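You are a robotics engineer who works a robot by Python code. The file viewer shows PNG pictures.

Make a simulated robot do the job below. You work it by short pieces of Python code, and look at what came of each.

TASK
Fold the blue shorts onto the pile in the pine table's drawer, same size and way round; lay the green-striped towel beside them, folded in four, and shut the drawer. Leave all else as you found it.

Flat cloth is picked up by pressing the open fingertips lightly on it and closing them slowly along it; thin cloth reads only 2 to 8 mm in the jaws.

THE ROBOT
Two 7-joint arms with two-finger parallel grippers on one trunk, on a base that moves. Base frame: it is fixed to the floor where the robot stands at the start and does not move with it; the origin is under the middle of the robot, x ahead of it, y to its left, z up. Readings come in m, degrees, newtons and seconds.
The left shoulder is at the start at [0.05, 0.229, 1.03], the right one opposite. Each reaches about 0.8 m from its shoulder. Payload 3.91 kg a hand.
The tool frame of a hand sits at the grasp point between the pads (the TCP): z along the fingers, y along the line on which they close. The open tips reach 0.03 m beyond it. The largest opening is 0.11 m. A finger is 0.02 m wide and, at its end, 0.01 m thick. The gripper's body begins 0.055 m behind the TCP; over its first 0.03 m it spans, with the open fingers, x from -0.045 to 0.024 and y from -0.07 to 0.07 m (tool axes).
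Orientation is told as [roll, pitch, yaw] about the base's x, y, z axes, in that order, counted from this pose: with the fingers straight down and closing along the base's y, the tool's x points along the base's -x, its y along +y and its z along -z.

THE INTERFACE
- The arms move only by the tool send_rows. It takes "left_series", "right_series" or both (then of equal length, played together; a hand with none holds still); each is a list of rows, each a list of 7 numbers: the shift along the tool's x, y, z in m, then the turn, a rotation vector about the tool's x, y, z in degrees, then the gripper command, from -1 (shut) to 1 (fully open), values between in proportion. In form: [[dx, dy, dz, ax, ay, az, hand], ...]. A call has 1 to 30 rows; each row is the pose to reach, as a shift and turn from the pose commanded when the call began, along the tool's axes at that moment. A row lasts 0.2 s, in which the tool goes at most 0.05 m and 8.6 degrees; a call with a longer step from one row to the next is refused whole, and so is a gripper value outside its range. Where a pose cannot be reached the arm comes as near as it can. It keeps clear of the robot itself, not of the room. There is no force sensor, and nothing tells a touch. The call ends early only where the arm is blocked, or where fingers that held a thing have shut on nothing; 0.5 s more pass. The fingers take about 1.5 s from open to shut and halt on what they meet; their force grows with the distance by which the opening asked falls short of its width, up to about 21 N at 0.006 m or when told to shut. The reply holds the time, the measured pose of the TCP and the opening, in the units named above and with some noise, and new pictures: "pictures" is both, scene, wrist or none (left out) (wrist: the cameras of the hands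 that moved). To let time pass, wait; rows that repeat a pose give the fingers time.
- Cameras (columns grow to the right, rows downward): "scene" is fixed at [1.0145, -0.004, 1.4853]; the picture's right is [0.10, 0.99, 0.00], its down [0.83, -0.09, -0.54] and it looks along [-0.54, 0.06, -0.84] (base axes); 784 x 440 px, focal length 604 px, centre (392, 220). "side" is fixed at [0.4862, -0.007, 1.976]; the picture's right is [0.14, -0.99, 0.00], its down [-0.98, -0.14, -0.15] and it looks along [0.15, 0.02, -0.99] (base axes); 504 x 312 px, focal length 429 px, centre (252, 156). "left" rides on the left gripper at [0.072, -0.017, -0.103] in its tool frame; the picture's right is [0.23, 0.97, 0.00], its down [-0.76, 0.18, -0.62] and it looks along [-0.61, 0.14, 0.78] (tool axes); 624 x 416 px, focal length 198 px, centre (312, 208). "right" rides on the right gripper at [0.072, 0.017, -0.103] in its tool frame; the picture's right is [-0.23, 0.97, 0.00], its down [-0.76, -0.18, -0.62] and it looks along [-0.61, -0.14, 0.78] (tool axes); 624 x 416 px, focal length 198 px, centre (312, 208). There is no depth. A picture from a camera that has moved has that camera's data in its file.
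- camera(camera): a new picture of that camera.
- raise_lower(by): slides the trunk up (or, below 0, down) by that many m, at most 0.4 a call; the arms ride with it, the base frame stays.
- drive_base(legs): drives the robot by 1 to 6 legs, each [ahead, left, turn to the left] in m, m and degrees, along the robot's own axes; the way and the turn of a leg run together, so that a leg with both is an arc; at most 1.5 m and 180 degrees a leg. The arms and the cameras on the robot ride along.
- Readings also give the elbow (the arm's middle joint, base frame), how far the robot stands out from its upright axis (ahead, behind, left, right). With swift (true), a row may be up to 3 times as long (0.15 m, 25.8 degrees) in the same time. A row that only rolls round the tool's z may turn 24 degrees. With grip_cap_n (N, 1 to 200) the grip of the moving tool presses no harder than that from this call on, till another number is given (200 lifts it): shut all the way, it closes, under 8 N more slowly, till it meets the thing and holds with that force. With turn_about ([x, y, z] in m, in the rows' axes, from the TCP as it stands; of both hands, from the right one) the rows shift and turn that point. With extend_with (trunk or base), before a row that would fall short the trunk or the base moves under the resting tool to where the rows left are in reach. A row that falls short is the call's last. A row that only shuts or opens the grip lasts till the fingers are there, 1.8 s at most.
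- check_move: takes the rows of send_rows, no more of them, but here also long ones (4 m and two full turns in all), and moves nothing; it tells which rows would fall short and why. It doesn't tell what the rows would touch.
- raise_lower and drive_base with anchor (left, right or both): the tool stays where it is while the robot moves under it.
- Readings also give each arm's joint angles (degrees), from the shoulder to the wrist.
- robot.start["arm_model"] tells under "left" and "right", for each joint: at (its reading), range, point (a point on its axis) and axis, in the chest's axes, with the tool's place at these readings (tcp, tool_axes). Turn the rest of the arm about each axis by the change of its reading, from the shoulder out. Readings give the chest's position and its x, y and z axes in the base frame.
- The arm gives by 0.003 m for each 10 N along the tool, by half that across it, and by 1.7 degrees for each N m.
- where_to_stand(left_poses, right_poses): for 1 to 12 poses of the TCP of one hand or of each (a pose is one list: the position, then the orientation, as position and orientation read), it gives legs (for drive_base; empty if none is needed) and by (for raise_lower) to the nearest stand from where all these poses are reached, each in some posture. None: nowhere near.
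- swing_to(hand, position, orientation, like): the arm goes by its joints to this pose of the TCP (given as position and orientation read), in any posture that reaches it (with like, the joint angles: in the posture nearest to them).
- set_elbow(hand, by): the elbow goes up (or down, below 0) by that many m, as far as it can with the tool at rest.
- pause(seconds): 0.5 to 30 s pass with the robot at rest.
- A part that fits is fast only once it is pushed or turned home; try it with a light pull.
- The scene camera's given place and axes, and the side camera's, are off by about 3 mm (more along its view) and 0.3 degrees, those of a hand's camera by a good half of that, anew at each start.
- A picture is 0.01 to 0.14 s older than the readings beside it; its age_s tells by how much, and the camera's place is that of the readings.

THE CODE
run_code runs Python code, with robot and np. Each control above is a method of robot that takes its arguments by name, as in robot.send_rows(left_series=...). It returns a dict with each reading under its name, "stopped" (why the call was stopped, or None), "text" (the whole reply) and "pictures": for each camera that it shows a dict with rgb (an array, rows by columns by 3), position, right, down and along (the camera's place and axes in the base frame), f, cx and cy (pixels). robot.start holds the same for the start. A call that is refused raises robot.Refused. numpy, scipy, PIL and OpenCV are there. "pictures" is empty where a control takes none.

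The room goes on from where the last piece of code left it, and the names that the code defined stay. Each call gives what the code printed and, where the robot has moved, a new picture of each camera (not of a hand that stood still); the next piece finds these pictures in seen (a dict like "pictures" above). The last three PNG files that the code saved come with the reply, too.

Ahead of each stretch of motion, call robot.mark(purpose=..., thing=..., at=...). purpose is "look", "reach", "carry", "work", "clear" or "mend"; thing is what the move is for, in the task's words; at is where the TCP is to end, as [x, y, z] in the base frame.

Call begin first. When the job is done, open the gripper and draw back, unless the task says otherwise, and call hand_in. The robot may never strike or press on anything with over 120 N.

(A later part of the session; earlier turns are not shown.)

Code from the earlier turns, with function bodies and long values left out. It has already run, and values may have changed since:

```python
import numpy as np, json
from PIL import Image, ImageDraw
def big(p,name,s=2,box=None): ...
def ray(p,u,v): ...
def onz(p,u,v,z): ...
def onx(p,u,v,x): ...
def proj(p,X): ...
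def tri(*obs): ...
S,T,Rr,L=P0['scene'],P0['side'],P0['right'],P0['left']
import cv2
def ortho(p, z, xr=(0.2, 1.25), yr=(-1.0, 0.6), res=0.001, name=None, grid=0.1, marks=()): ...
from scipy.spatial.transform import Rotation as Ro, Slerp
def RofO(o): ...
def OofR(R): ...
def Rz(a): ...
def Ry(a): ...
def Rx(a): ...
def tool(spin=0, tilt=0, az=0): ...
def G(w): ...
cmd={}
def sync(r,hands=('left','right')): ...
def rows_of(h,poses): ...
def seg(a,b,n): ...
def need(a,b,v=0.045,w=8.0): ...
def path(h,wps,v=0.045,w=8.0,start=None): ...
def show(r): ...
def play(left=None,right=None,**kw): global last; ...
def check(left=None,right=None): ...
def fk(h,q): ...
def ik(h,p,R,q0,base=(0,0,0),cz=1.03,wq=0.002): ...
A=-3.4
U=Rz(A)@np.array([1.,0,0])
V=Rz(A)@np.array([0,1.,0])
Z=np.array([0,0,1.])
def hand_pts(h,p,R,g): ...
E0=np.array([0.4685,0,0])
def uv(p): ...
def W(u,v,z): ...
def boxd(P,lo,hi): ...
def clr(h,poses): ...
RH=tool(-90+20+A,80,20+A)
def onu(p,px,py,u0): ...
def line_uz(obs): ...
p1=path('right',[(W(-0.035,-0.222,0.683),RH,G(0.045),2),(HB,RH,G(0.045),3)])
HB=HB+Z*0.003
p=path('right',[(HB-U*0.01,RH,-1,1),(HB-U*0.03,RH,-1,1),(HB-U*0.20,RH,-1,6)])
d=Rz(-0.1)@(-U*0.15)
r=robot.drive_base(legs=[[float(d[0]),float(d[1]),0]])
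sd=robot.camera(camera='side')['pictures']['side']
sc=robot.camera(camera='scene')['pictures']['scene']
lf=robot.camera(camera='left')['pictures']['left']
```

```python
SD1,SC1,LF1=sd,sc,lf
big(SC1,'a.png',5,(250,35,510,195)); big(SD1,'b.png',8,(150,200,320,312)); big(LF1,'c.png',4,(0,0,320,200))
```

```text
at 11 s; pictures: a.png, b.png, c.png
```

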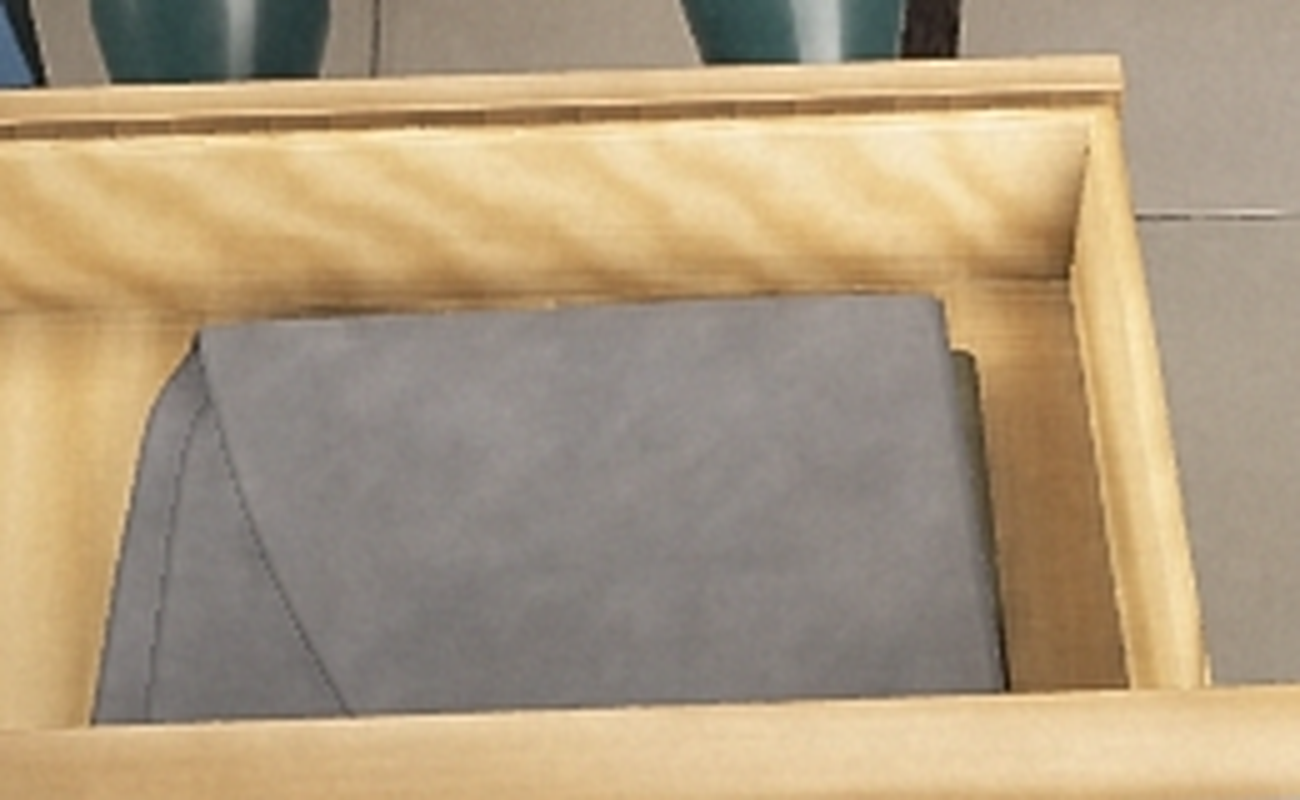

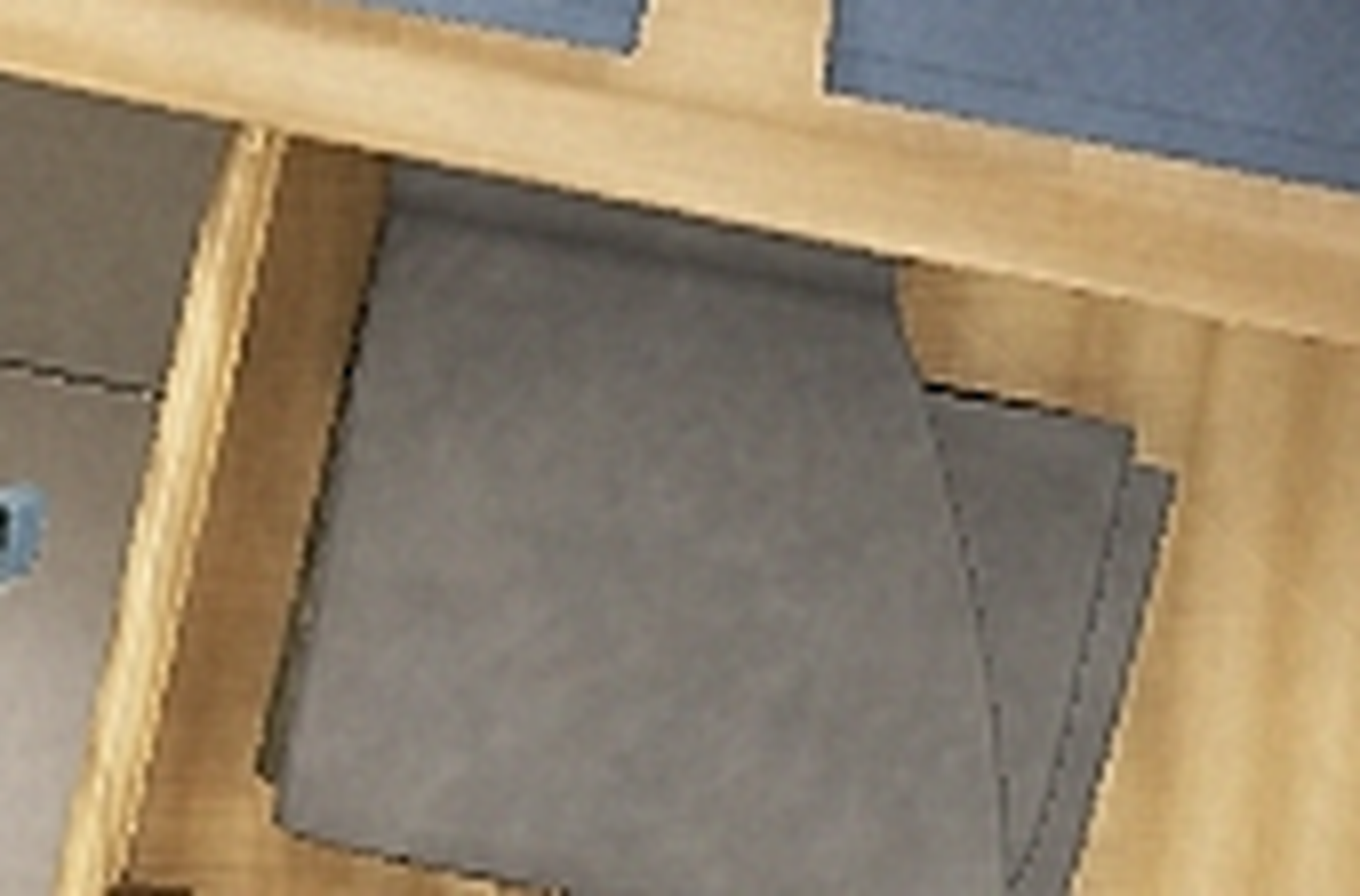

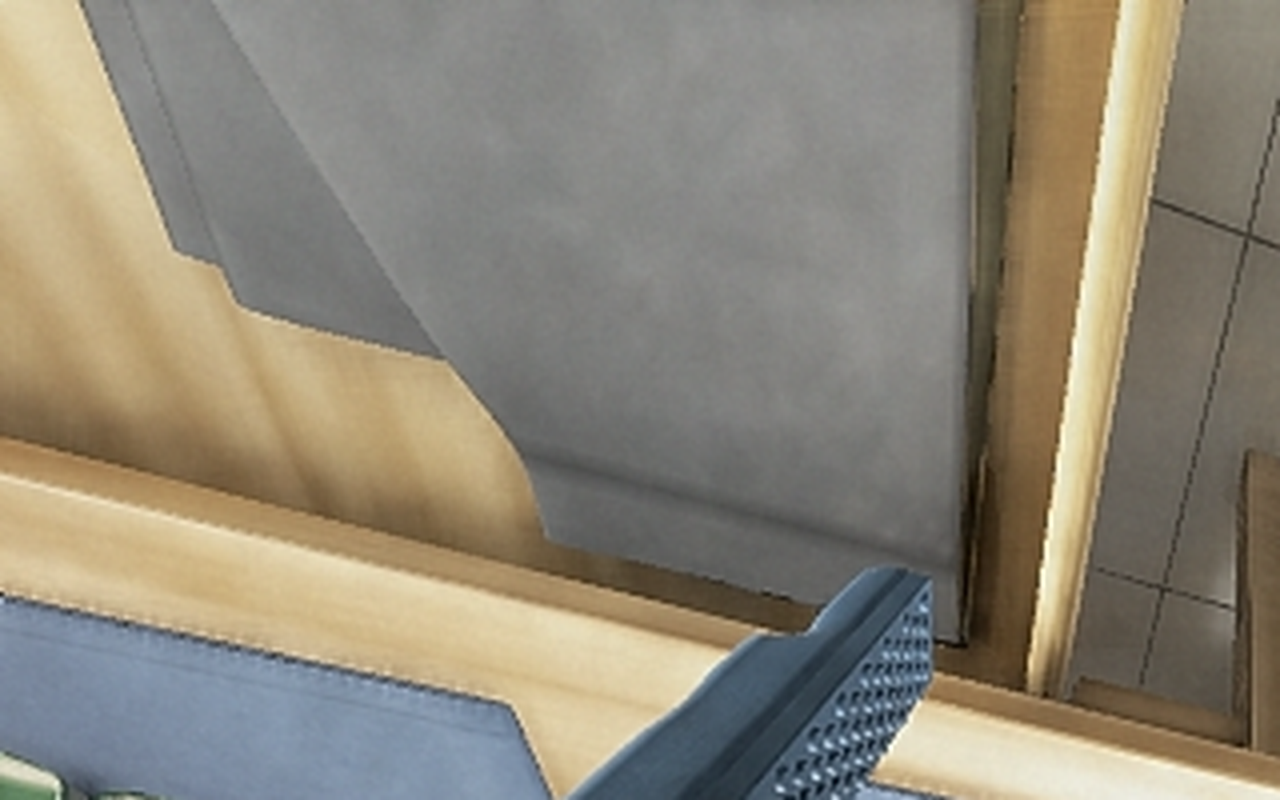

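```python
sc_=lambda x,y:(SC1,250+x/5,35+y/5); sd_=lambda x,y:(SD1,150+x/8,200+y/8); lf_=lambda x,y:(LF1,x/4,y/4)
def t_(n,*o): X,e=tri(*o); print(n,X,'uvz',uv(X),e); return X
t_('front-left',sc_(940,297),sd_(278,822))
t_('olive fl',sc_(975,353),sd_(258,772))
t_('hem1',sd_(1133,428),lf_(238,303)); t_('hem2',sd_(1175,473),lf_(175,250))
t_('junction',sd_(922,382),lf_(445,360)); t_('waist seam',sd_(895,302),lf_(525,460))
t_('rim FL',sc_(1122,57),(LF1,0,0)) if 0 else None
for z in(.65,.66,.67): 
    print(z,'waist R',uv(onz(*lf_(547,537),z)),'waist L',uv(onz(*lf_(962,643),z)),'front R',uv(onz(*sc_(200,328),z)),'front L',uv(onz(*sc_(940,297),z)))
for z in(.63,.64): print(z,'floor FL',uv(onz(*sc_(1068,281),z)),'floor FR',uv(onz(SC1,55,103,z)))
for z in(.72,.73): print(z,'rim inner FL',uv(onz(*sc_(1092,122),z)),'front FL',uv(onz(*sc_(1122,57),z)),'front FR',uv(onz(SC1,28,62,z)))
R2=seen['right']; 
for u0 in(-.30,-.29): print(uv(onu(R2,384,100,u0)),uv(onu(R2,246,100,u0)))
```

```text
front-left [0.2303 0.1581 0.6809] uvz [-0.2472  0.1437  0.6809] [0.0036, 0.0036]
olive fl [0.2435 0.1704 0.6641] uvz [-0.2347  0.1568  0.6641] [0.0036, 0.0036]
hem1 [ 0.4097 -0.1365  0.6791] uvz [-0.0506 -0.1397  0.6791] [0.002, 0.002]
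hem2 [ 0.3958 -0.154   0.6764] uvz [-0.0634 -0.158   0.6764] [0.0016, 0.0016]
junction [ 0.4136 -0.0579  0.684 ] uvz [-0.0514 -0.0611  0.684 ] [0.0044, 0.0044]
waist seam [ 0.445  -0.0422  0.6823] uvz [-0.021  -0.0435  0.6823] [0.0002, 0.0002]
0.65 waist R [ 0.032  -0.0668  0.65  ] waist L [0.0316 0.1399 0.65  ] front R [-0.2738 -0.129   0.65  ] front L [-0.2778  0.1519  0.65  ]
0.66 waist R [ 0.0264 -0.0593  0.66  ] waist L [0.026  0.1424 0.66  ] front R [-0.264  -0.1271  0.66  ] front L [-0.2679  0.1504  0.66  ]
0.67 waist R [ 0.0208 -0.0517  0.67  ] waist L [0.0204 0.1449 0.67  ] front R [-0.2542 -0.1252  0.67  ] front L [-0.2581  0.149   0.67  ]
0.63 floor FL [-0.3039  0.2057  0.63  ] floor FR [-0.3068 -0.5855  0.63  ]
0.64 floor FL [-0.294   0.2036  0.64  ] floor FR [-0.2969 -0.5783  0.64  ]
0.72 rim inner FL [-0.2942  0.2044  0.72  ] front FL [-0.3283  0.2195  0.72  ] front FR [-0.3222 -0.5964  0.72  ]
0.73 rim inner FL [-0.2832  0.2021  0.73  ] front FL [-0.3169  0.217   0.73  ] front FR [-0.3109 -0.5882  0.73  ]
[-0.3    -0.1531  0.7278] [-0.3    -0.1321  0.6264]
[-0.29   -0.152   0.7287] [-0.29   -0.1296  0.6209]
at 11 s; pictures: none, as the robot has not moved
```

```python
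def wrist_ok(h,wr,base,cz):
    # reach margin of the wrist point, including the shoulder's crossing limit
    s=1 if h=='left' else -1
    q=Rz(base[2]).T@(wr-np.array([base[0],base[1],cz]))-np.array([0.05,s*0.229,0]); d=np.linalg.norm(q)
    cross=np.degrees(np.arcsin(-s*q[1]/d)); ex=max(0,cross-20)
    return min(0.605*np.cos(np.radians(ex))-d, d-0.23)
def wrist(p,R): return np.array(p)-R[:,2]*0.19
for name,(far,near) in {'far=L':('left','right'),'far=R':('right','left')}.items():
  res=[]
  for bx in(0.2,0.24,0.27):
    for by in np.arange(-0.15,0.3,0.05):
      for hd in range(-45,46,10):
        b=(bx,by,hd); c=np.array([bx,by,0])
        body=max(uv(c+Rz(hd)@np.array(q))[0] for q in[(0.15,0.19,0),(0.15,-0.19,0)])
        if body>-0.025: continue
        m=[]
        for v,z,t in[(0.21,0.79,40),(0.035,0.96,40),(-0.14,0.80,40)]: m.append(wrist_ok(far,wrist(W(0.50,v,z),tool(A,t,A)),b,1.05))
        for v,z in[(0.325,0.79),(0.035,1.07),(-0.255,0.80)]: m.append(wrist_ok(near,wrist(W(0.075,v,z),tool(A,0,A)),b,1.05))
        res.append((round(min(m),3),np.round(b,2).tolist(),np.round(m,3).tolist()))
  res.sort(reverse=True); print(name); [print(x) for x in res[:6]]
```

```text
far=L
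(np.float64(-0.118), [0.24, 0.2, -25.0], [0.076, 0.005, -0.118, -0.101, 0.179, 0.185])
(np.float64(-0.129), [0.24, 0.15, -15.0], [0.054, -0.006, -0.129, -0.096, 0.167, 0.122])
(np.float64(-0.131), [0.27, 0.1, -5.0], [0.057, 0.003, -0.131, -0.091, 0.132, 0.038])
(np.float64(-0.136), [0.24, 0.0, 5.0], [0.004, -0.019, -0.128, -0.136, 0.175, -0.001])
(np.float64(-0.139), [0.2, 0.25, -35.0], [0.059, -0.017, -0.139, -0.121, 0.111, 0.091])
(np.float64(-0.142), [0.2, 0.2, -25.0], [0.04, -0.026, -0.142, -0.111, 0.144, 0.157])
far=R
(np.float64(-0.13), [0.24, 0.05, -5.0], [-0.124, -0.009, 0.028, 0.036, 0.169, -0.13])
(np.float64(-0.136), [0.2, 0.0, 5.0], [-0.13, -0.022, 0.025, 0.121, 0.162, -0.136])
(np.float64(-0.139), [0.27, 0.05, -5.0], [-0.103, 0.019, 0.057, 0.008, 0.152, -0.139])
(np.float64(-0.139), [0.2, -0.15, 25.0], [-0.139, -0.012, 0.07, 0.121, 0.148, -0.089])
(np.float64(-0.14), [0.24, -0.05, 5.0], [-0.14, -0.008, 0.056, 0.101, 0.148, -0.079])
(np.float64(-0.142), [0.24, 0.0, 5.0], [-0.102, 0.015, 0.064, 0.083, 0.171, -0.142])
at 11 s; pictures: none, as the robot has not moved
```

```python
robot.mark(purpose='work',thing="the pine table's drawer",at=HB.tolist())
d=Rz(-0.1)@(U*0.15)
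r=robot.drive_base(legs=[[float(d[0]),float(d[1]),0]]); last=r; sync(r); show(r)
p=path('right',[(HB-U*0.025,RH,-1,4),(HB-U*0.008,RH,-1,1),(HB,RH,-1,1)])
r=play(right=p)
```

```text
t 16.9 stopped None base [0.0065, -0.0003, 0.4] chest [0.0038, -0.0006, 1.0305]
  left [0.5101, 0.2582, 0.9553] [-0.3, 0.0, -0.2] w 0.11 err [0. 0. 0.] q [109.5, 45.8, -98.0, 86.4, 103.4, -96.7, 40.2] el [0.2709, 0.437, 1.105]
  right [0.264, -0.194, 0.6786] [80.1, 1.5, -73.5] w 0.0126 err [0. 0. 0.] q [-53.0, 26.4, -12.0, 124.1, -138.2, -15.9, -121.6] el [-0.157, -0.364, 0.8469]
t 18.5 stopped None base [0.0063, -0.0002, 0.4] chest [0.0036, -0.0004, 1.0304]
  left [0.5099, 0.2583, 0.9553] [-0.3, 0.0, -0.2] w 0.11 err [-0.0002  0.0001  0.    ] q [109.6, 45.8, -98.0, 86.4, 103.4, -96.7, 40.3] el [0.2709, 0.437, 1.105]
  right [0.4657, -0.2043, 0.6792] [80.4, 1.1, -73.6] w 0.0128 err [-0.0006  0.0009 -0.0008] q [-15.8, 15.9, -7.2, 106.8, -134.5, 9.8, -121.7] el [-0.0088, -0.3118, 0.737]
at 18 s; pictures: scene, right, left, side
```

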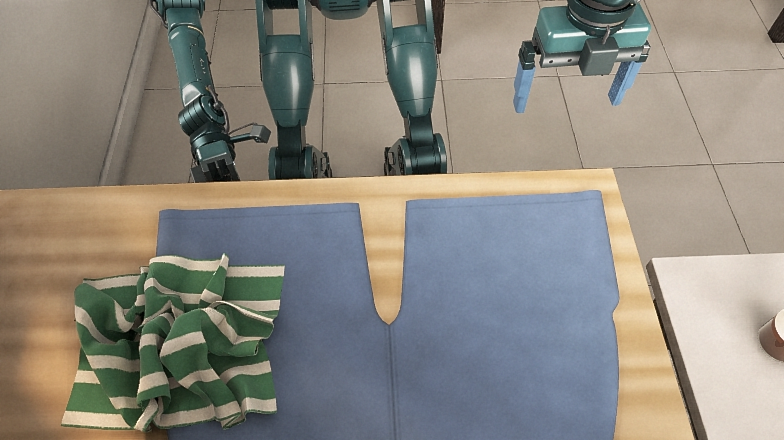

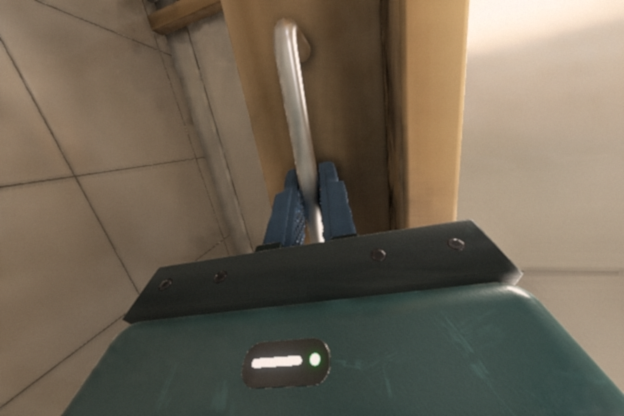

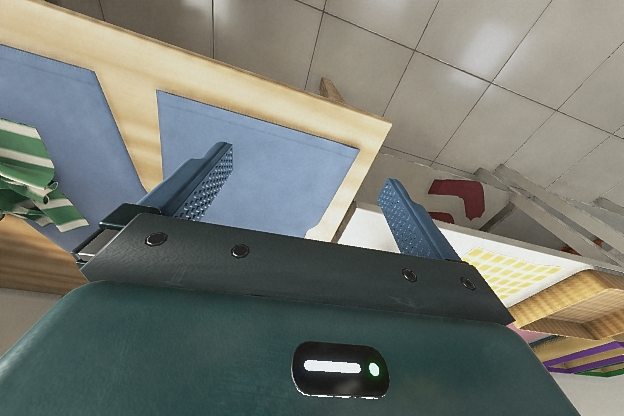

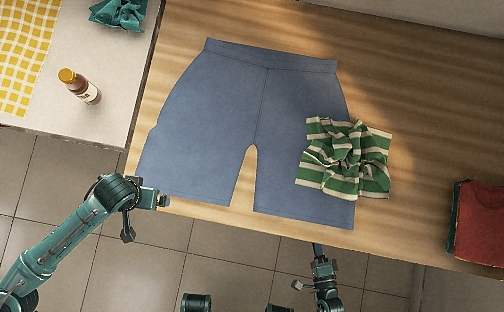

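```python
def orthoT(p,z,ur,vr,res=0.0005,name=None,grid=0.05,marks=()):
    us=np.arange(ur[1],ur[0],-res); vs=np.arange(vr[1],vr[0],-res)
    Uu,Vv=np.meshgrid(us,vs,indexing='ij')
    r=E0+Uu[...,None]*U+Vv[...,None]*V+Z*z-p['position']
    w=r@p['along']; a=p['cx']+p['f']*(r@p['right'])/w; b=p['cy']+p['f']*(r@p['down'])/w; a[w<=0.01]=-10
    I=Image.fromarray(cv2.remap(np.asarray(p['rgb']).astype(np.uint8),(a-.5).astype(np.float32),(b-.5).astype(np.float32),cv2.INTER_CUBIC)); d=ImageDraw.Draw(I,'RGBA')
    for x in np.arange(np.ceil(ur[0]/grid)*grid,ur[1],grid):
        r_=(ur[1]-x)/res; d.line([(0,r_),(I.width,r_)],fill=(255,255,255,60)); d.text((2,r_),f'{x:.2f}',fill=(255,255,0,255))
    for y in np.arange(np.ceil(vr[0]/grid)*grid,vr[1],grid):
        c=(vr[1]-y)/res; d.line([(c,0),(c,I.height)],fill=(255,255,255,60)); d.text((c+2,2),f'{y:.2f}',fill=(255,255,0,255))
    for m in marks:
        c=(vr[1]-m[1])/res; r_=(ur[1]-m[0])/res; d.ellipse([c-4,r_-4,c+4,r_+4],outline=(255,0,0,255),width=2)
    if name: I.save(name)
    return I
def cat(ims,name):
    I=Image.new('RGB',(sum(i.width for i in ims)+6*(len(ims)-1),max(i.height for i in ims)));x=0
    for i in ims: I.paste(i,(x,0));x+=i.width+6
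    I.save(name)
cat([orthoT(seen[c],0.763,(0.08,0.42),(-0.43,-0.06)) for c in('side','scene')],'a.png')
def basenow(): return last['robot x, y, heading']
def virt(poses,b,dz=0):
    c=basenow(); M=Rz(c[2])@Rz(b[2]).T
    return [(M@(np.array(q[0])-np.array([b[0],b[1],dz]))+np.array([c[0],c[1],0]),M@q[1],q[2]) for q in poses]
def vcheck(b,Lw,Rw,dz=0):
    Lw=virt(Lw,b,dz) if Lw else None;Rw=virt(Rw,b,dz) if Rw else None
    a={}
    if Lw: a['left_series']=rows_of('left',Lw)
    if Rw: a['right_series']=rows_of('right',Rw)
    r=robot.check_move(**a); print(b,r['text']); return r
g=-1
Lw=[(W(.328,-.32,.88),tool(A,10,A),g),(W(.328,-.32,.79),tool(A,10,A),g),(W(.32,-.29,1.0),tool(A,25,-45),g),(W(.26,-.29,1.24),tool(A,50,-50),g),(W(.26,-.53,.98),tool(A,45,-65),g),(W(.26,-.32,.80),tool(A,30,-70),g)]
Rw=[(W(.168,-.335,.88),tool(A,20,A),g),(W(.168,-.335,.79),tool(A,20,A),g),(W(.08,-.29,1.0),tool(A,20,-30),g),(W(0,-.29,1.24),tool(A,45,-40),g),(W(0,-.53,.98),tool(A,20,-60),g),(W(0,-.32,.80),tool(A,20,-90),g)]
pre=[(HB-RH[:,2]*.07,RH,g),(np.array([.40,-.15,.88]),tool(0,30,0),g)]
for b in[(0.2,-0.13,-30),(0.18,-0.12,-30),(0.2,-0.10,-35)]:
    Lv=[cmd['left']]*2+virt(Lw,b);Rv=pre+virt(Rw,b)
    print(b,robot.check_move(left_series=rows_of('left',Lv),right_series=rows_of('right',Rv))['text'])
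```

```text
(0.2, -0.13, -30) right hand would fall short: row 6 (row 6: the arm would meet the robot's body; short by 0.03 m and 3.0 degrees; another posture of the arm reaches the last pose; with extend_with the robot looks for a place from which the rows are in reach)
(0.18, -0.12, -30) right hand would fall short: row 6 (row 6: the arm would meet the robot's body; short by 0.007 m and 1.0 degrees; another posture of the arm reaches the last pose; with extend_with the robot looks for a place from which the rows are in reach)
(0.2, -0.1, -35) right hand would fall short: row 6 (row 6: the arm would meet the robot's body; short by 0.011 m and 1.0 degrees; another posture of the arm reaches the last pose; with extend_with the robot looks for a place from which the rows are in reach)
at 18 s; pictures: scene, side, a.png
```

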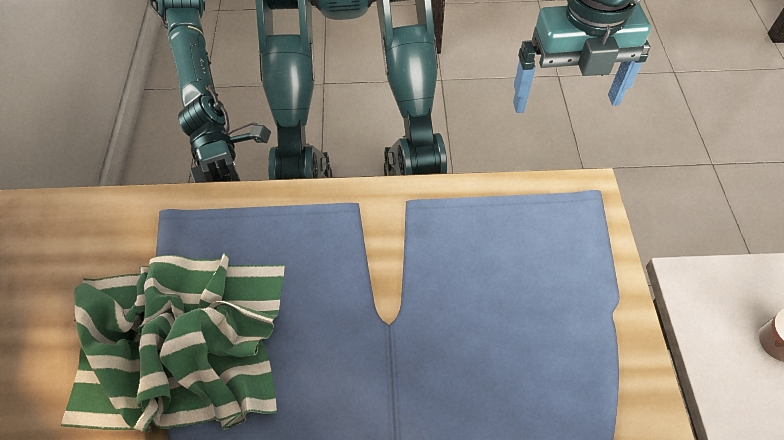

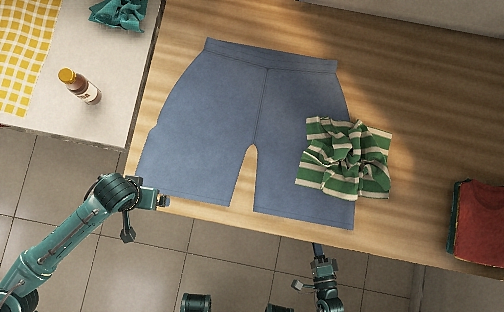

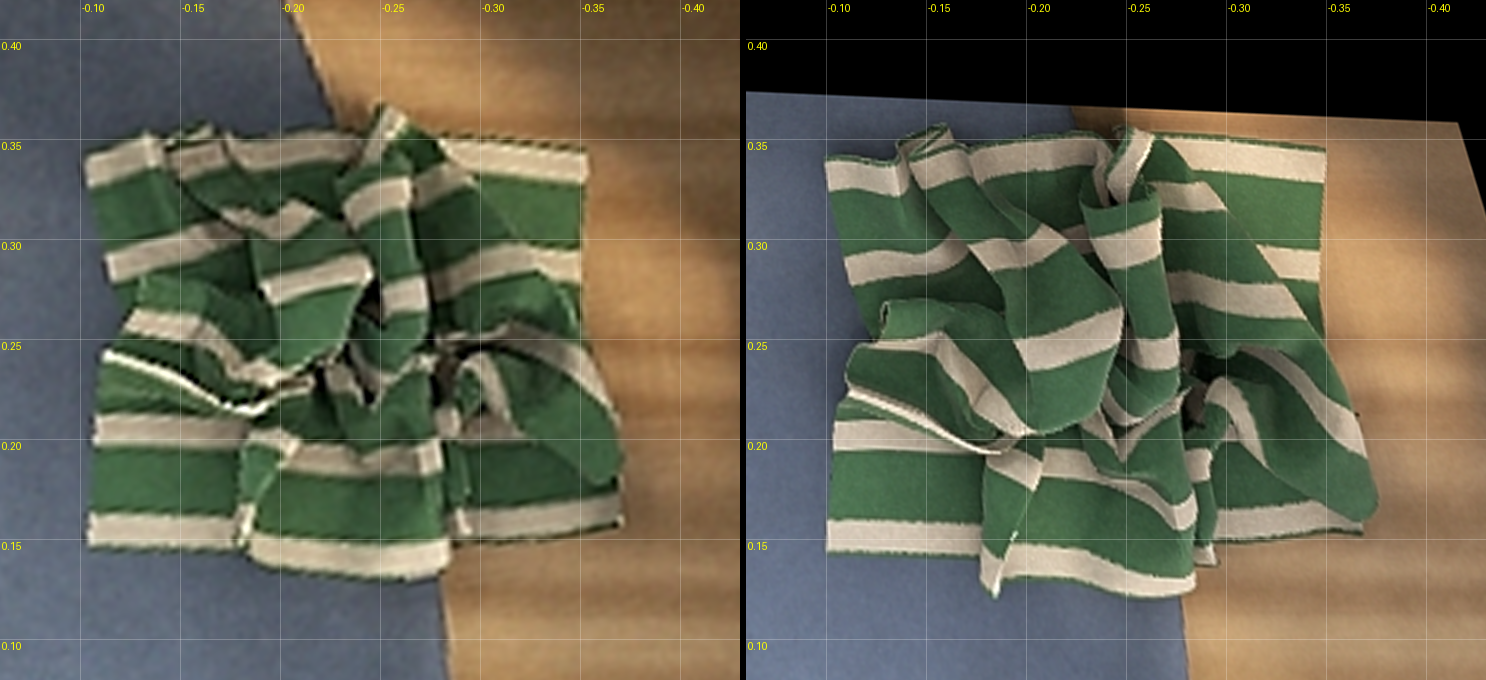

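```python
g=-1
for b in[(0.17,-0.12,-30),(0.16,-0.12,-35)]:
  for (tl,az) in [(25,-40),(40,-70),(45,-10)]:
    Lw=[(W(.333,-.32,.88),tool(A,15,A),g),(W(.333,-.32,.79),tool(A,15,A),g),(W(.32,-.29,1.0),tool(A,25,-45),g),(W(.265,-.29,1.26),tool(A,50,-50),g),(W(.265,-.53,.98),tool(A,45,-65),g),(W(.265,-.32,.80),tool(A,30,-70),g)]
    Rw=[(W(.165,-.335,.88),tool(A,10,A),g),(W(.165,-.335,.79),tool(A,10,A),g),(W(.08,-.29,1.0),tool(A,20,-30),g),(W(-.015,-.29,1.26),tool(A,tl,az),g),(W(-.015,-.53,.98),tool(A,20,-60),g),(W(-.015,-.32,.80),tool(A,20,-90),g)]
    Lv=[cmd['left']]*2+virt(Lw,b);Rv=pre+virt(Rw,b)
    print(b,tl,az,robot.check_move(left_series=rows_of('left',Lv),right_series=rows_of('right',Rv))['text'])
print(virt(Lw[:1],(0.17,-0.12,-30)),virt(Rw[:1],(0.17,-0.12,-30)))
```

```text
(0.17, -0.12, -30) 25 -40 every row is in reach
(0.17, -0.12, -30) 40 -70 right hand would fall short: row 6 (row 6: the arm would meet the robot's body; short by 0.027 m and 3.0 degrees; another posture of the arm reaches the last pose; with extend_with the robot looks for a place from which the rows are in reach)
(0.17, -0.12, -30) 45 -10 right hand would fall short: row 6 (row 6: the arm would meet the robot's body; short by 0.022 m and 2.0 degrees; another posture of the arm reaches the last pose; with extend_with the robot looks for a place from which the rows are in reach)
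(0.16, -0.12, -35) 25 -40 every row is in reach
(0.16, -0.12, -35) 40 -70 every row is in reach
(0.16, -0.12, -35) 45 -10 every row is in reach
[(array([0.645 , 0.1204, 0.88  ]), array([[-0.8606, -0.454 ,  0.2306],
       [-0.4385,  0.891 ,  0.1175],
       [-0.2588, -0.    , -0.9659]]), -1)] [(array([0.5021, 0.0308, 0.88  ]), array([[-0.8775, -0.454 ,  0.1547],
       [-0.4471,  0.891 ,  0.0788],
       [-0.1736,  0.    , -0.9848]]), -1)]
at 18 s; pictures: scene, side
```

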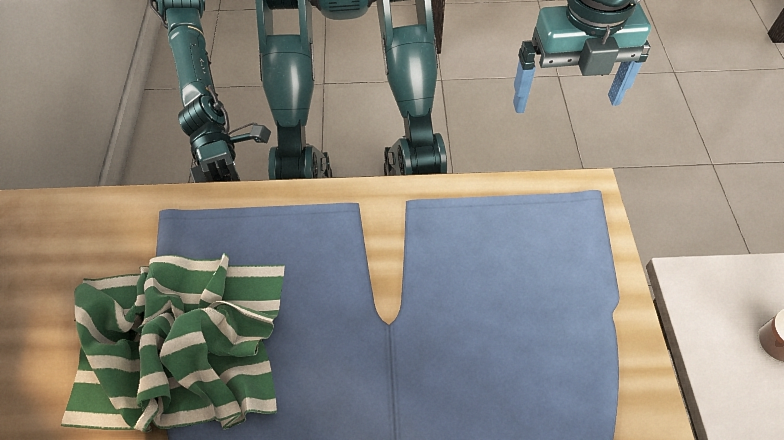

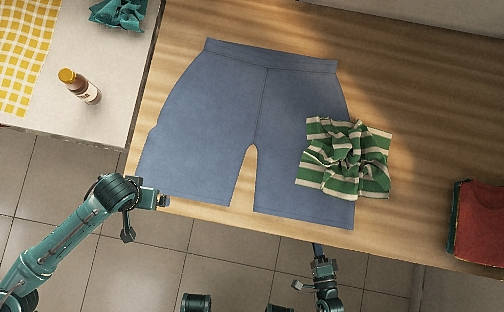

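```python
def drive_to(b,**kw):
    global last
    c=basenow(); th=b[2]-c[2]; D=Rz(c[2]).T@np.array([b[0]-c[0],b[1]-c[1],0])
    k=1 if abs(th)<1e-3 else np.sin(np.radians(th/2))/np.radians(th/2)
    a=Rz(-th/2)@D/k
    r=robot.drive_base(legs=[[float(a[0]),float(a[1]),float(th)]],**kw); last=r
    an=kw.get('anchor'); sync(r); show(r); return r
def smooth(poses,start,it=1):
    # round the corners of a row list a little
    P=[start]+list(poses)
    for _ in range(it):
        Q=[P[0]]
        for i in range(1,len(P)-1):
            Q.append((0.25*np.array(P[i-1][0])+0.5*np.array(P[i][0])+0.25*np.array(P[i+1][0]),Ro.from_matrix([P[i-1][1],P[i][1],P[i+1][1]]).mean([.25,.5,.25]).as_matrix(),P[i][2]))
        P=Q+[P[-1]]
    return P[1:]
B1=(0.165,-0.12,-33); g4=G(0.04)
Lp=virt([(W(.333,-.32,.90),tool(A,12,A),g4)],B1)[0]; Rp=virt([(W(.16,-.335,.89),tool(A,10,A),g4)],B1)[0]
g5=G(0.04)
pr=[(HB,RH,g5)]+path('right',[(HB-RH[:,2]*.075+Z*0.005,RH,g5,2),(np.array([.385,-.17,.83]),tool(-30,42,5),g4,8),(Rp[0],Rp[1],g4,9)],start=(HB,RH,g5))
pr=pr[:2]+smooth(pr[2:],pr[1])
pl=[tuple(cmd['left'])]*8+path('left',[(Lp[0],Lp[1],g4,len(pr)-8)])
print(clr('right',pr)); print([need(a,b,.05,8.6) for a,b in zip(pr,pr[1:])]); rr=check(left=pl,right=pr)
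```

```text
[0.014 0.019 0.021 0.024 0.025 0.027 0.03  0.037 0.046 0.055 0.062 0.061 0.059 0.059 0.06  0.064 0.071 0.079 0.086 0.094]
[1, 1, 1, 1, 1, 1, 1, 1, 1, 1, 1, 1, 1, 1, 1, 1, 1, 1, 1]
right hand would fall short: row 8, 9, 10, 11, 12, 13, 14, 15, 16, 17, 18, 19, 20 (row 8: joint 4, 5 at its end (1 is at the shoulder); short by 0.006 m and 2.0 degrees; another posture of the arm reaches the last pose; with extend_with the robot looks for a place from which the rows are in reach)
at 18 s; pictures: scene, side
```

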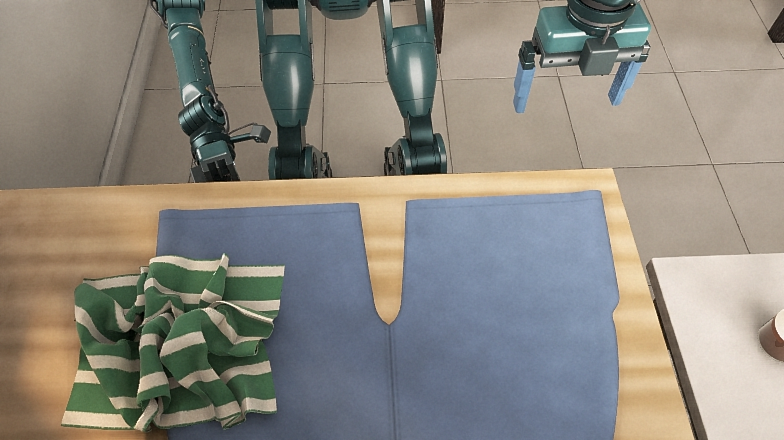

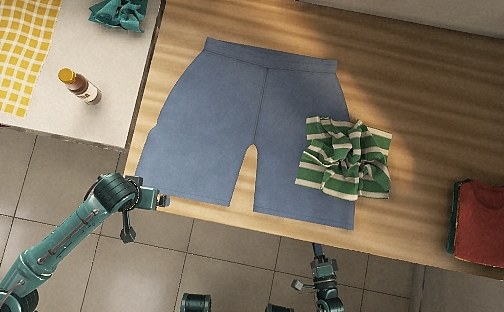

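```python
cands={}
for i,(mp,mR) in enumerate([((.40,-.15,.88),tool(0,30,0)),((.39,-.17,.86),tool(0,30,0)),((.385,-.19,.85),tool(-10,25,10)),((.39,-.17,.86),tool(-10,30,20))]):
    pr=[(HB,RH,g5)]+path('right',[(HB-RH[:,2]*.075+Z*0.005,RH,g5,2),(np.array(mp),mR,g4),(Rp[0],Rp[1],g4)],start=(HB,RH,g5))
    pr=pr[:3]+smooth(pr[3:],pr[2])
    pl=[tuple(cmd['left'])]*10+path('left',[(Lp[0],Lp[1],g4,len(pr)-10)])
    print(i,len(pr),clr('right',pr).min()); rr=check(left=pl,right=pr); cands[i]=(pl,pr,rr['text'])
```

```text
0 21 0.014
every row is in reach
1 21 0.014
every row is in reach
2 21 0.014
every row is in reach
3 19 0.014
every row is in reach
at 18 s; pictures: scene, side
```

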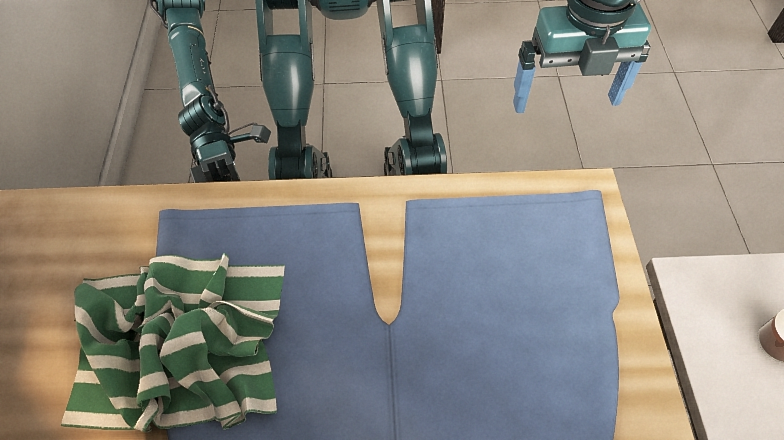

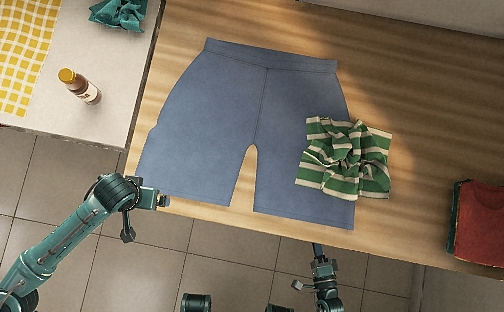

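```python
pl,pr,_=cands[3]
robot.mark(purpose='reach',thing='the green-striped towel',at=W(.16,-.335,.89).tolist())
r=play(left=pl,right=pr)
if not r['stopped']:
    r=drive_to(B1)
```

```text
t 23.2 stopped None base [0.0063, -0.0003, 0.4] chest [0.0034, -0.0005, 1.0315]
  left [0.6416, 0.1556, 0.8993] [0.1, -11.7, 29.9] w 0.0399 err [-0.0004 -0.0008 -0.0007] q [100.8, 15.7, -102.2, 52.2, 93.2, -84.4, 65.8] el [0.3521, 0.294, 1.085]
  right [0.4992, 0.0563, 0.8903] [-0.4, -9.7, 30.1] w 0.0399 err [-0.0005 -0.0006  0.0003] q [82.1, 3.0, -70.5, 78.0, -109.1, 99.6, -139.8] el [0.3619, -0.2261, 0.9949]
t 25.4 stopped None base [0.1604, -0.1208, -32.8] chest [0.1644, -0.1215, 1.0314]
  left [0.784, -0.3396, 0.8995] [0.0, -11.8, -3.3] w 0.0399 err [0. 0. 0.] q [100.9, 15.8, -102.2, 52.5, 93.1, -84.3, 65.8] el [0.6168, -0.065, 1.0849]
  right [0.6102, -0.3449, 0.8899] [-0.1, -10.0, -3.1] w 0.0399 err [0. 0. 0.] q [81.8, 3.2, -70.3, 78.3, -109.3, 99.4, -139.7] el [0.3399, -0.508, 0.9939]
at 25 s; pictures: scene, right, left, side
```

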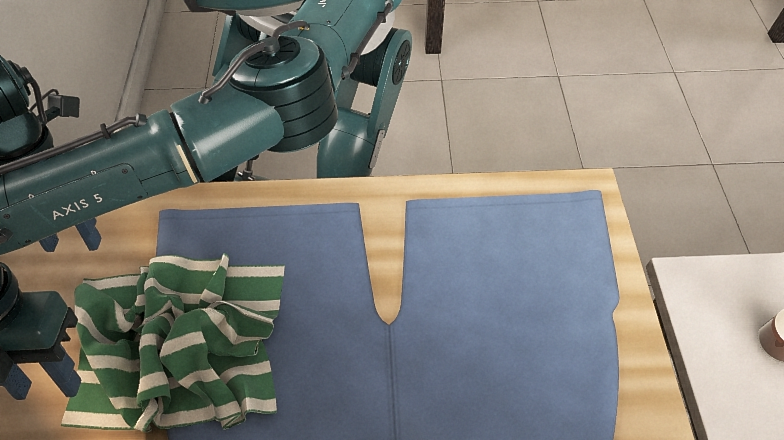

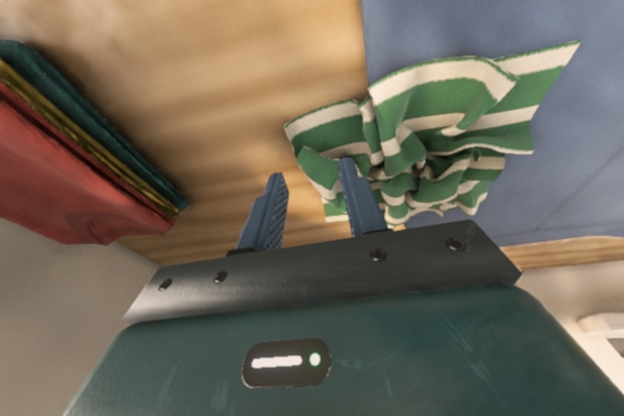

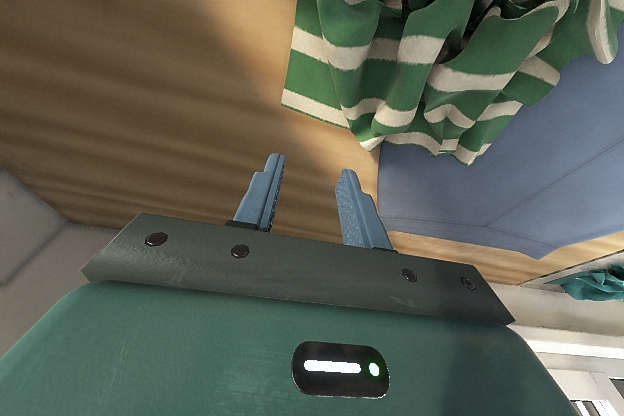

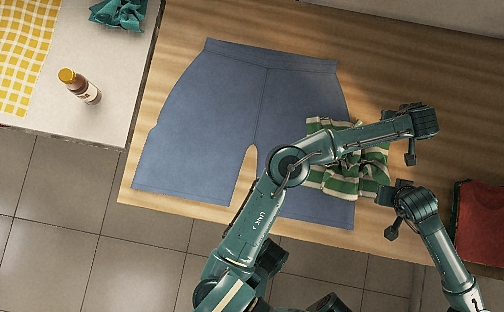

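```python
Rc,Lc=seen['right'],seen['left']
cat([orthoT(Rc,0.762,(0.08,0.42),(-0.43,-0.06)),orthoT(Lc,0.762,(0.08,0.42),(-0.43,-0.06))],'a.png')
big(Rc,'b.png',6,(250,60,430,240))
t_('near R',(Rc,283.5,124),(S,40+218/5,235+220/5),(T,1166/3,596/3))
t_('near L',(Rc,580.5,40),(S,40+1225/5,235+152/5),(T,885/3,550/3))
t_('far R',(Lc,281,105),(S,40+105/5,235+952/5),(T,1176/3,400/3))
print(uv(onz(Rc,283.5,124,.762)),uv(onz(Lc,281,105,.762)))
```

```text
near R [ 0.6056 -0.3719  0.7765] uvz [ 0.1589 -0.3631  0.7765] [0.0028, 0.0022, 0.0045]
near L [ 0.6122 -0.1094  0.7741] uvz [ 0.1499 -0.1007  0.7741] [0.0028, 0.003, 0.0035]
far R [ 0.7925 -0.3758  0.7561] uvz [ 0.3457 -0.3559  0.7561] [0.0039, 0.0033, 0.0026]
[ 0.1675 -0.3643  0.762 ] [ 0.3435 -0.3593  0.762 ]
at 25 s; pictures: a.png, b.png
```

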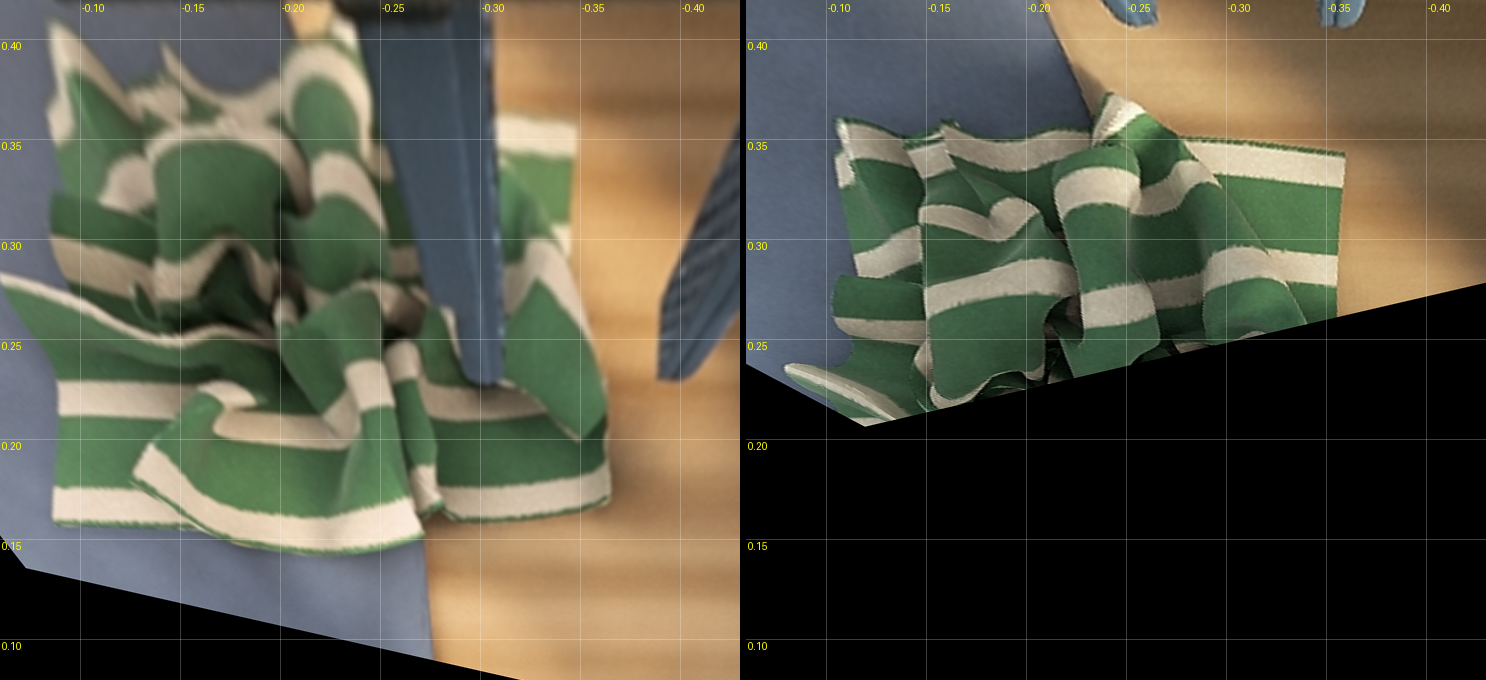

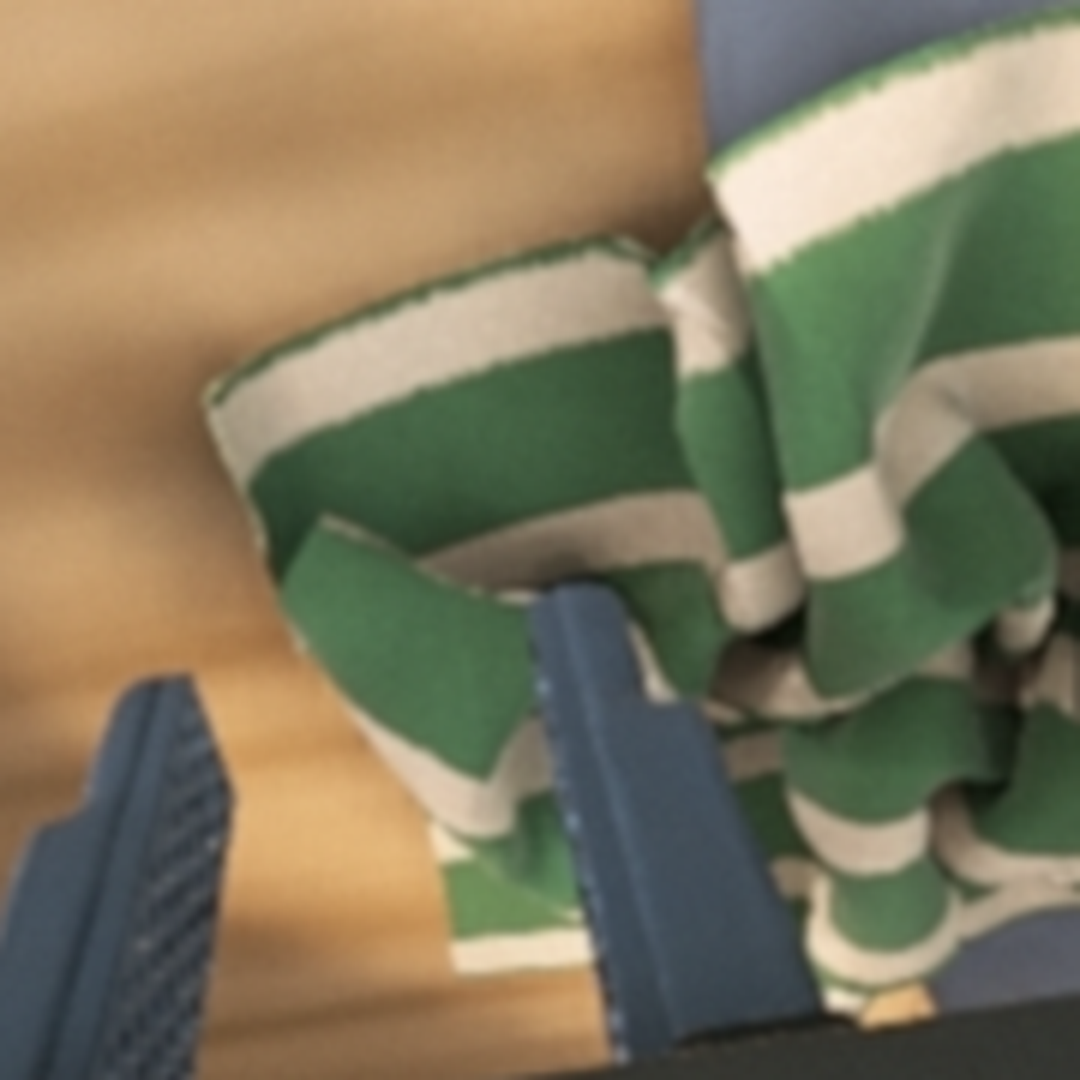

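```python
def tcp_for(tip,R): return np.array(tip)-R[:,2]*0.03
RL=tool(A,12,A);RR=tool(A,10,A)
tl=tcp_for(W(.336,-.331,.761),RL); tr=tcp_for(W(.170,-.335,.761),RR)
pl=path('left',[(tl+Z*.03,RL,g4,3),(tl+Z*.008,RL,g4,1),(tl,RL,g4,2)]); pr=path('right',[(tr+Z*.03-U*.004,RR,g4,3),(tr+Z*.008,RR,g4,1),(tr,RR,g4,2)])
check(left=pl,right=pr)
robot.mark(purpose='reach',thing='the green-striped towel',at=tr.tolist())
r=play(left=pl,right=pr)
```

```text
every row is in reach
t 26.8 stopped None base [0.1606, -0.1211, -32.8] chest [0.1635, -0.1212, 1.0328]
  left [0.7783, -0.3508, 0.7929] [-0.2, -11.9, -3.3] w 0.0399 err [ 0.0002 -0.0008  0.0026] q [90.8, 13.6, -105.1, 50.9, 89.1, -74.2, 68.6] el [0.617, -0.0792, 1.0319]
  right [0.6138, -0.3444, 0.7951] [0.0, -10.3, -3.1] w 0.0395 err [ 0.0007 -0.0002  0.0046] q [73.7, 4.0, -77.1, 77.1, -115.2, 89.4, -140.4] el [0.33, -0.5062, 0.9501]
at 27 s; pictures: scene, right, left, side
```

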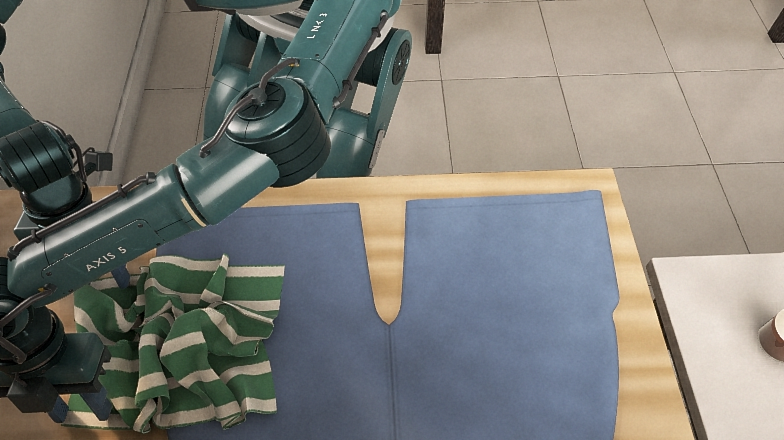

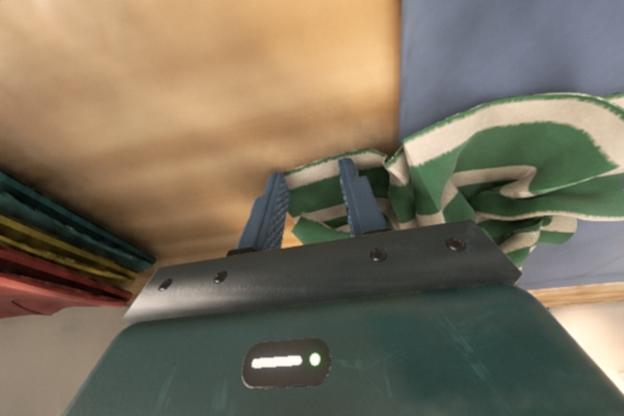

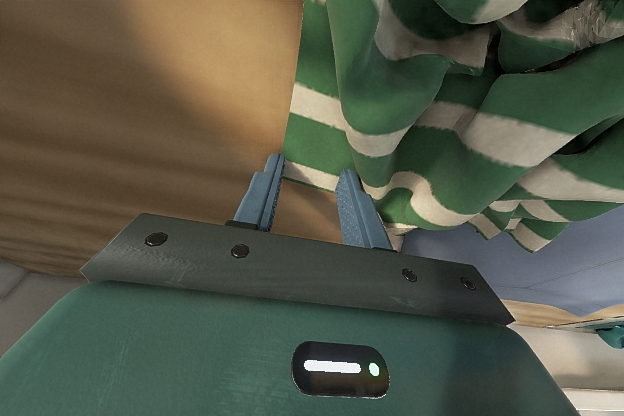

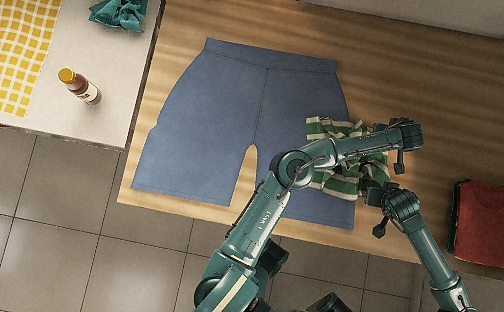

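```python
pl=path('left',[(tl,RL,-1,6)]); pr=path('right',[(tr+Z*.001,RR,-1,6)])
r=play(left=pl+pl[-1:],right=pr+pr[-1:],pictures='wrist')
cat([big(r['pictures'][h],'x.png',4,(220,100,410,260)) for h in('left','right')],'a.png')
```

```text
t 34.4 stopped None base [0.1607, -0.1211, -32.8] chest [0.1639, -0.1212, 1.0325]
  left [0.7779, -0.3499, 0.7927] [-0.3, -11.9, -3.4] w 0.0025 err [-0.0002  0.0001  0.0024] q [90.9, 14.0, -105.0, 51.6, 88.8, -74.2, 68.8] el [0.618, -0.0769, 1.0321]
  right [0.6139, -0.3445, 0.7951] [0.1, -10.5, -3.4] w 0.0053 err [ 0.0008 -0.0003  0.0036] q [73.7, 4.2, -77.1, 77.4, -115.2, 89.3, -140.1] el [0.3299, -0.507, 0.9488]
at 34 s; pictures: scene, right, left, side, x.png, a.png
```

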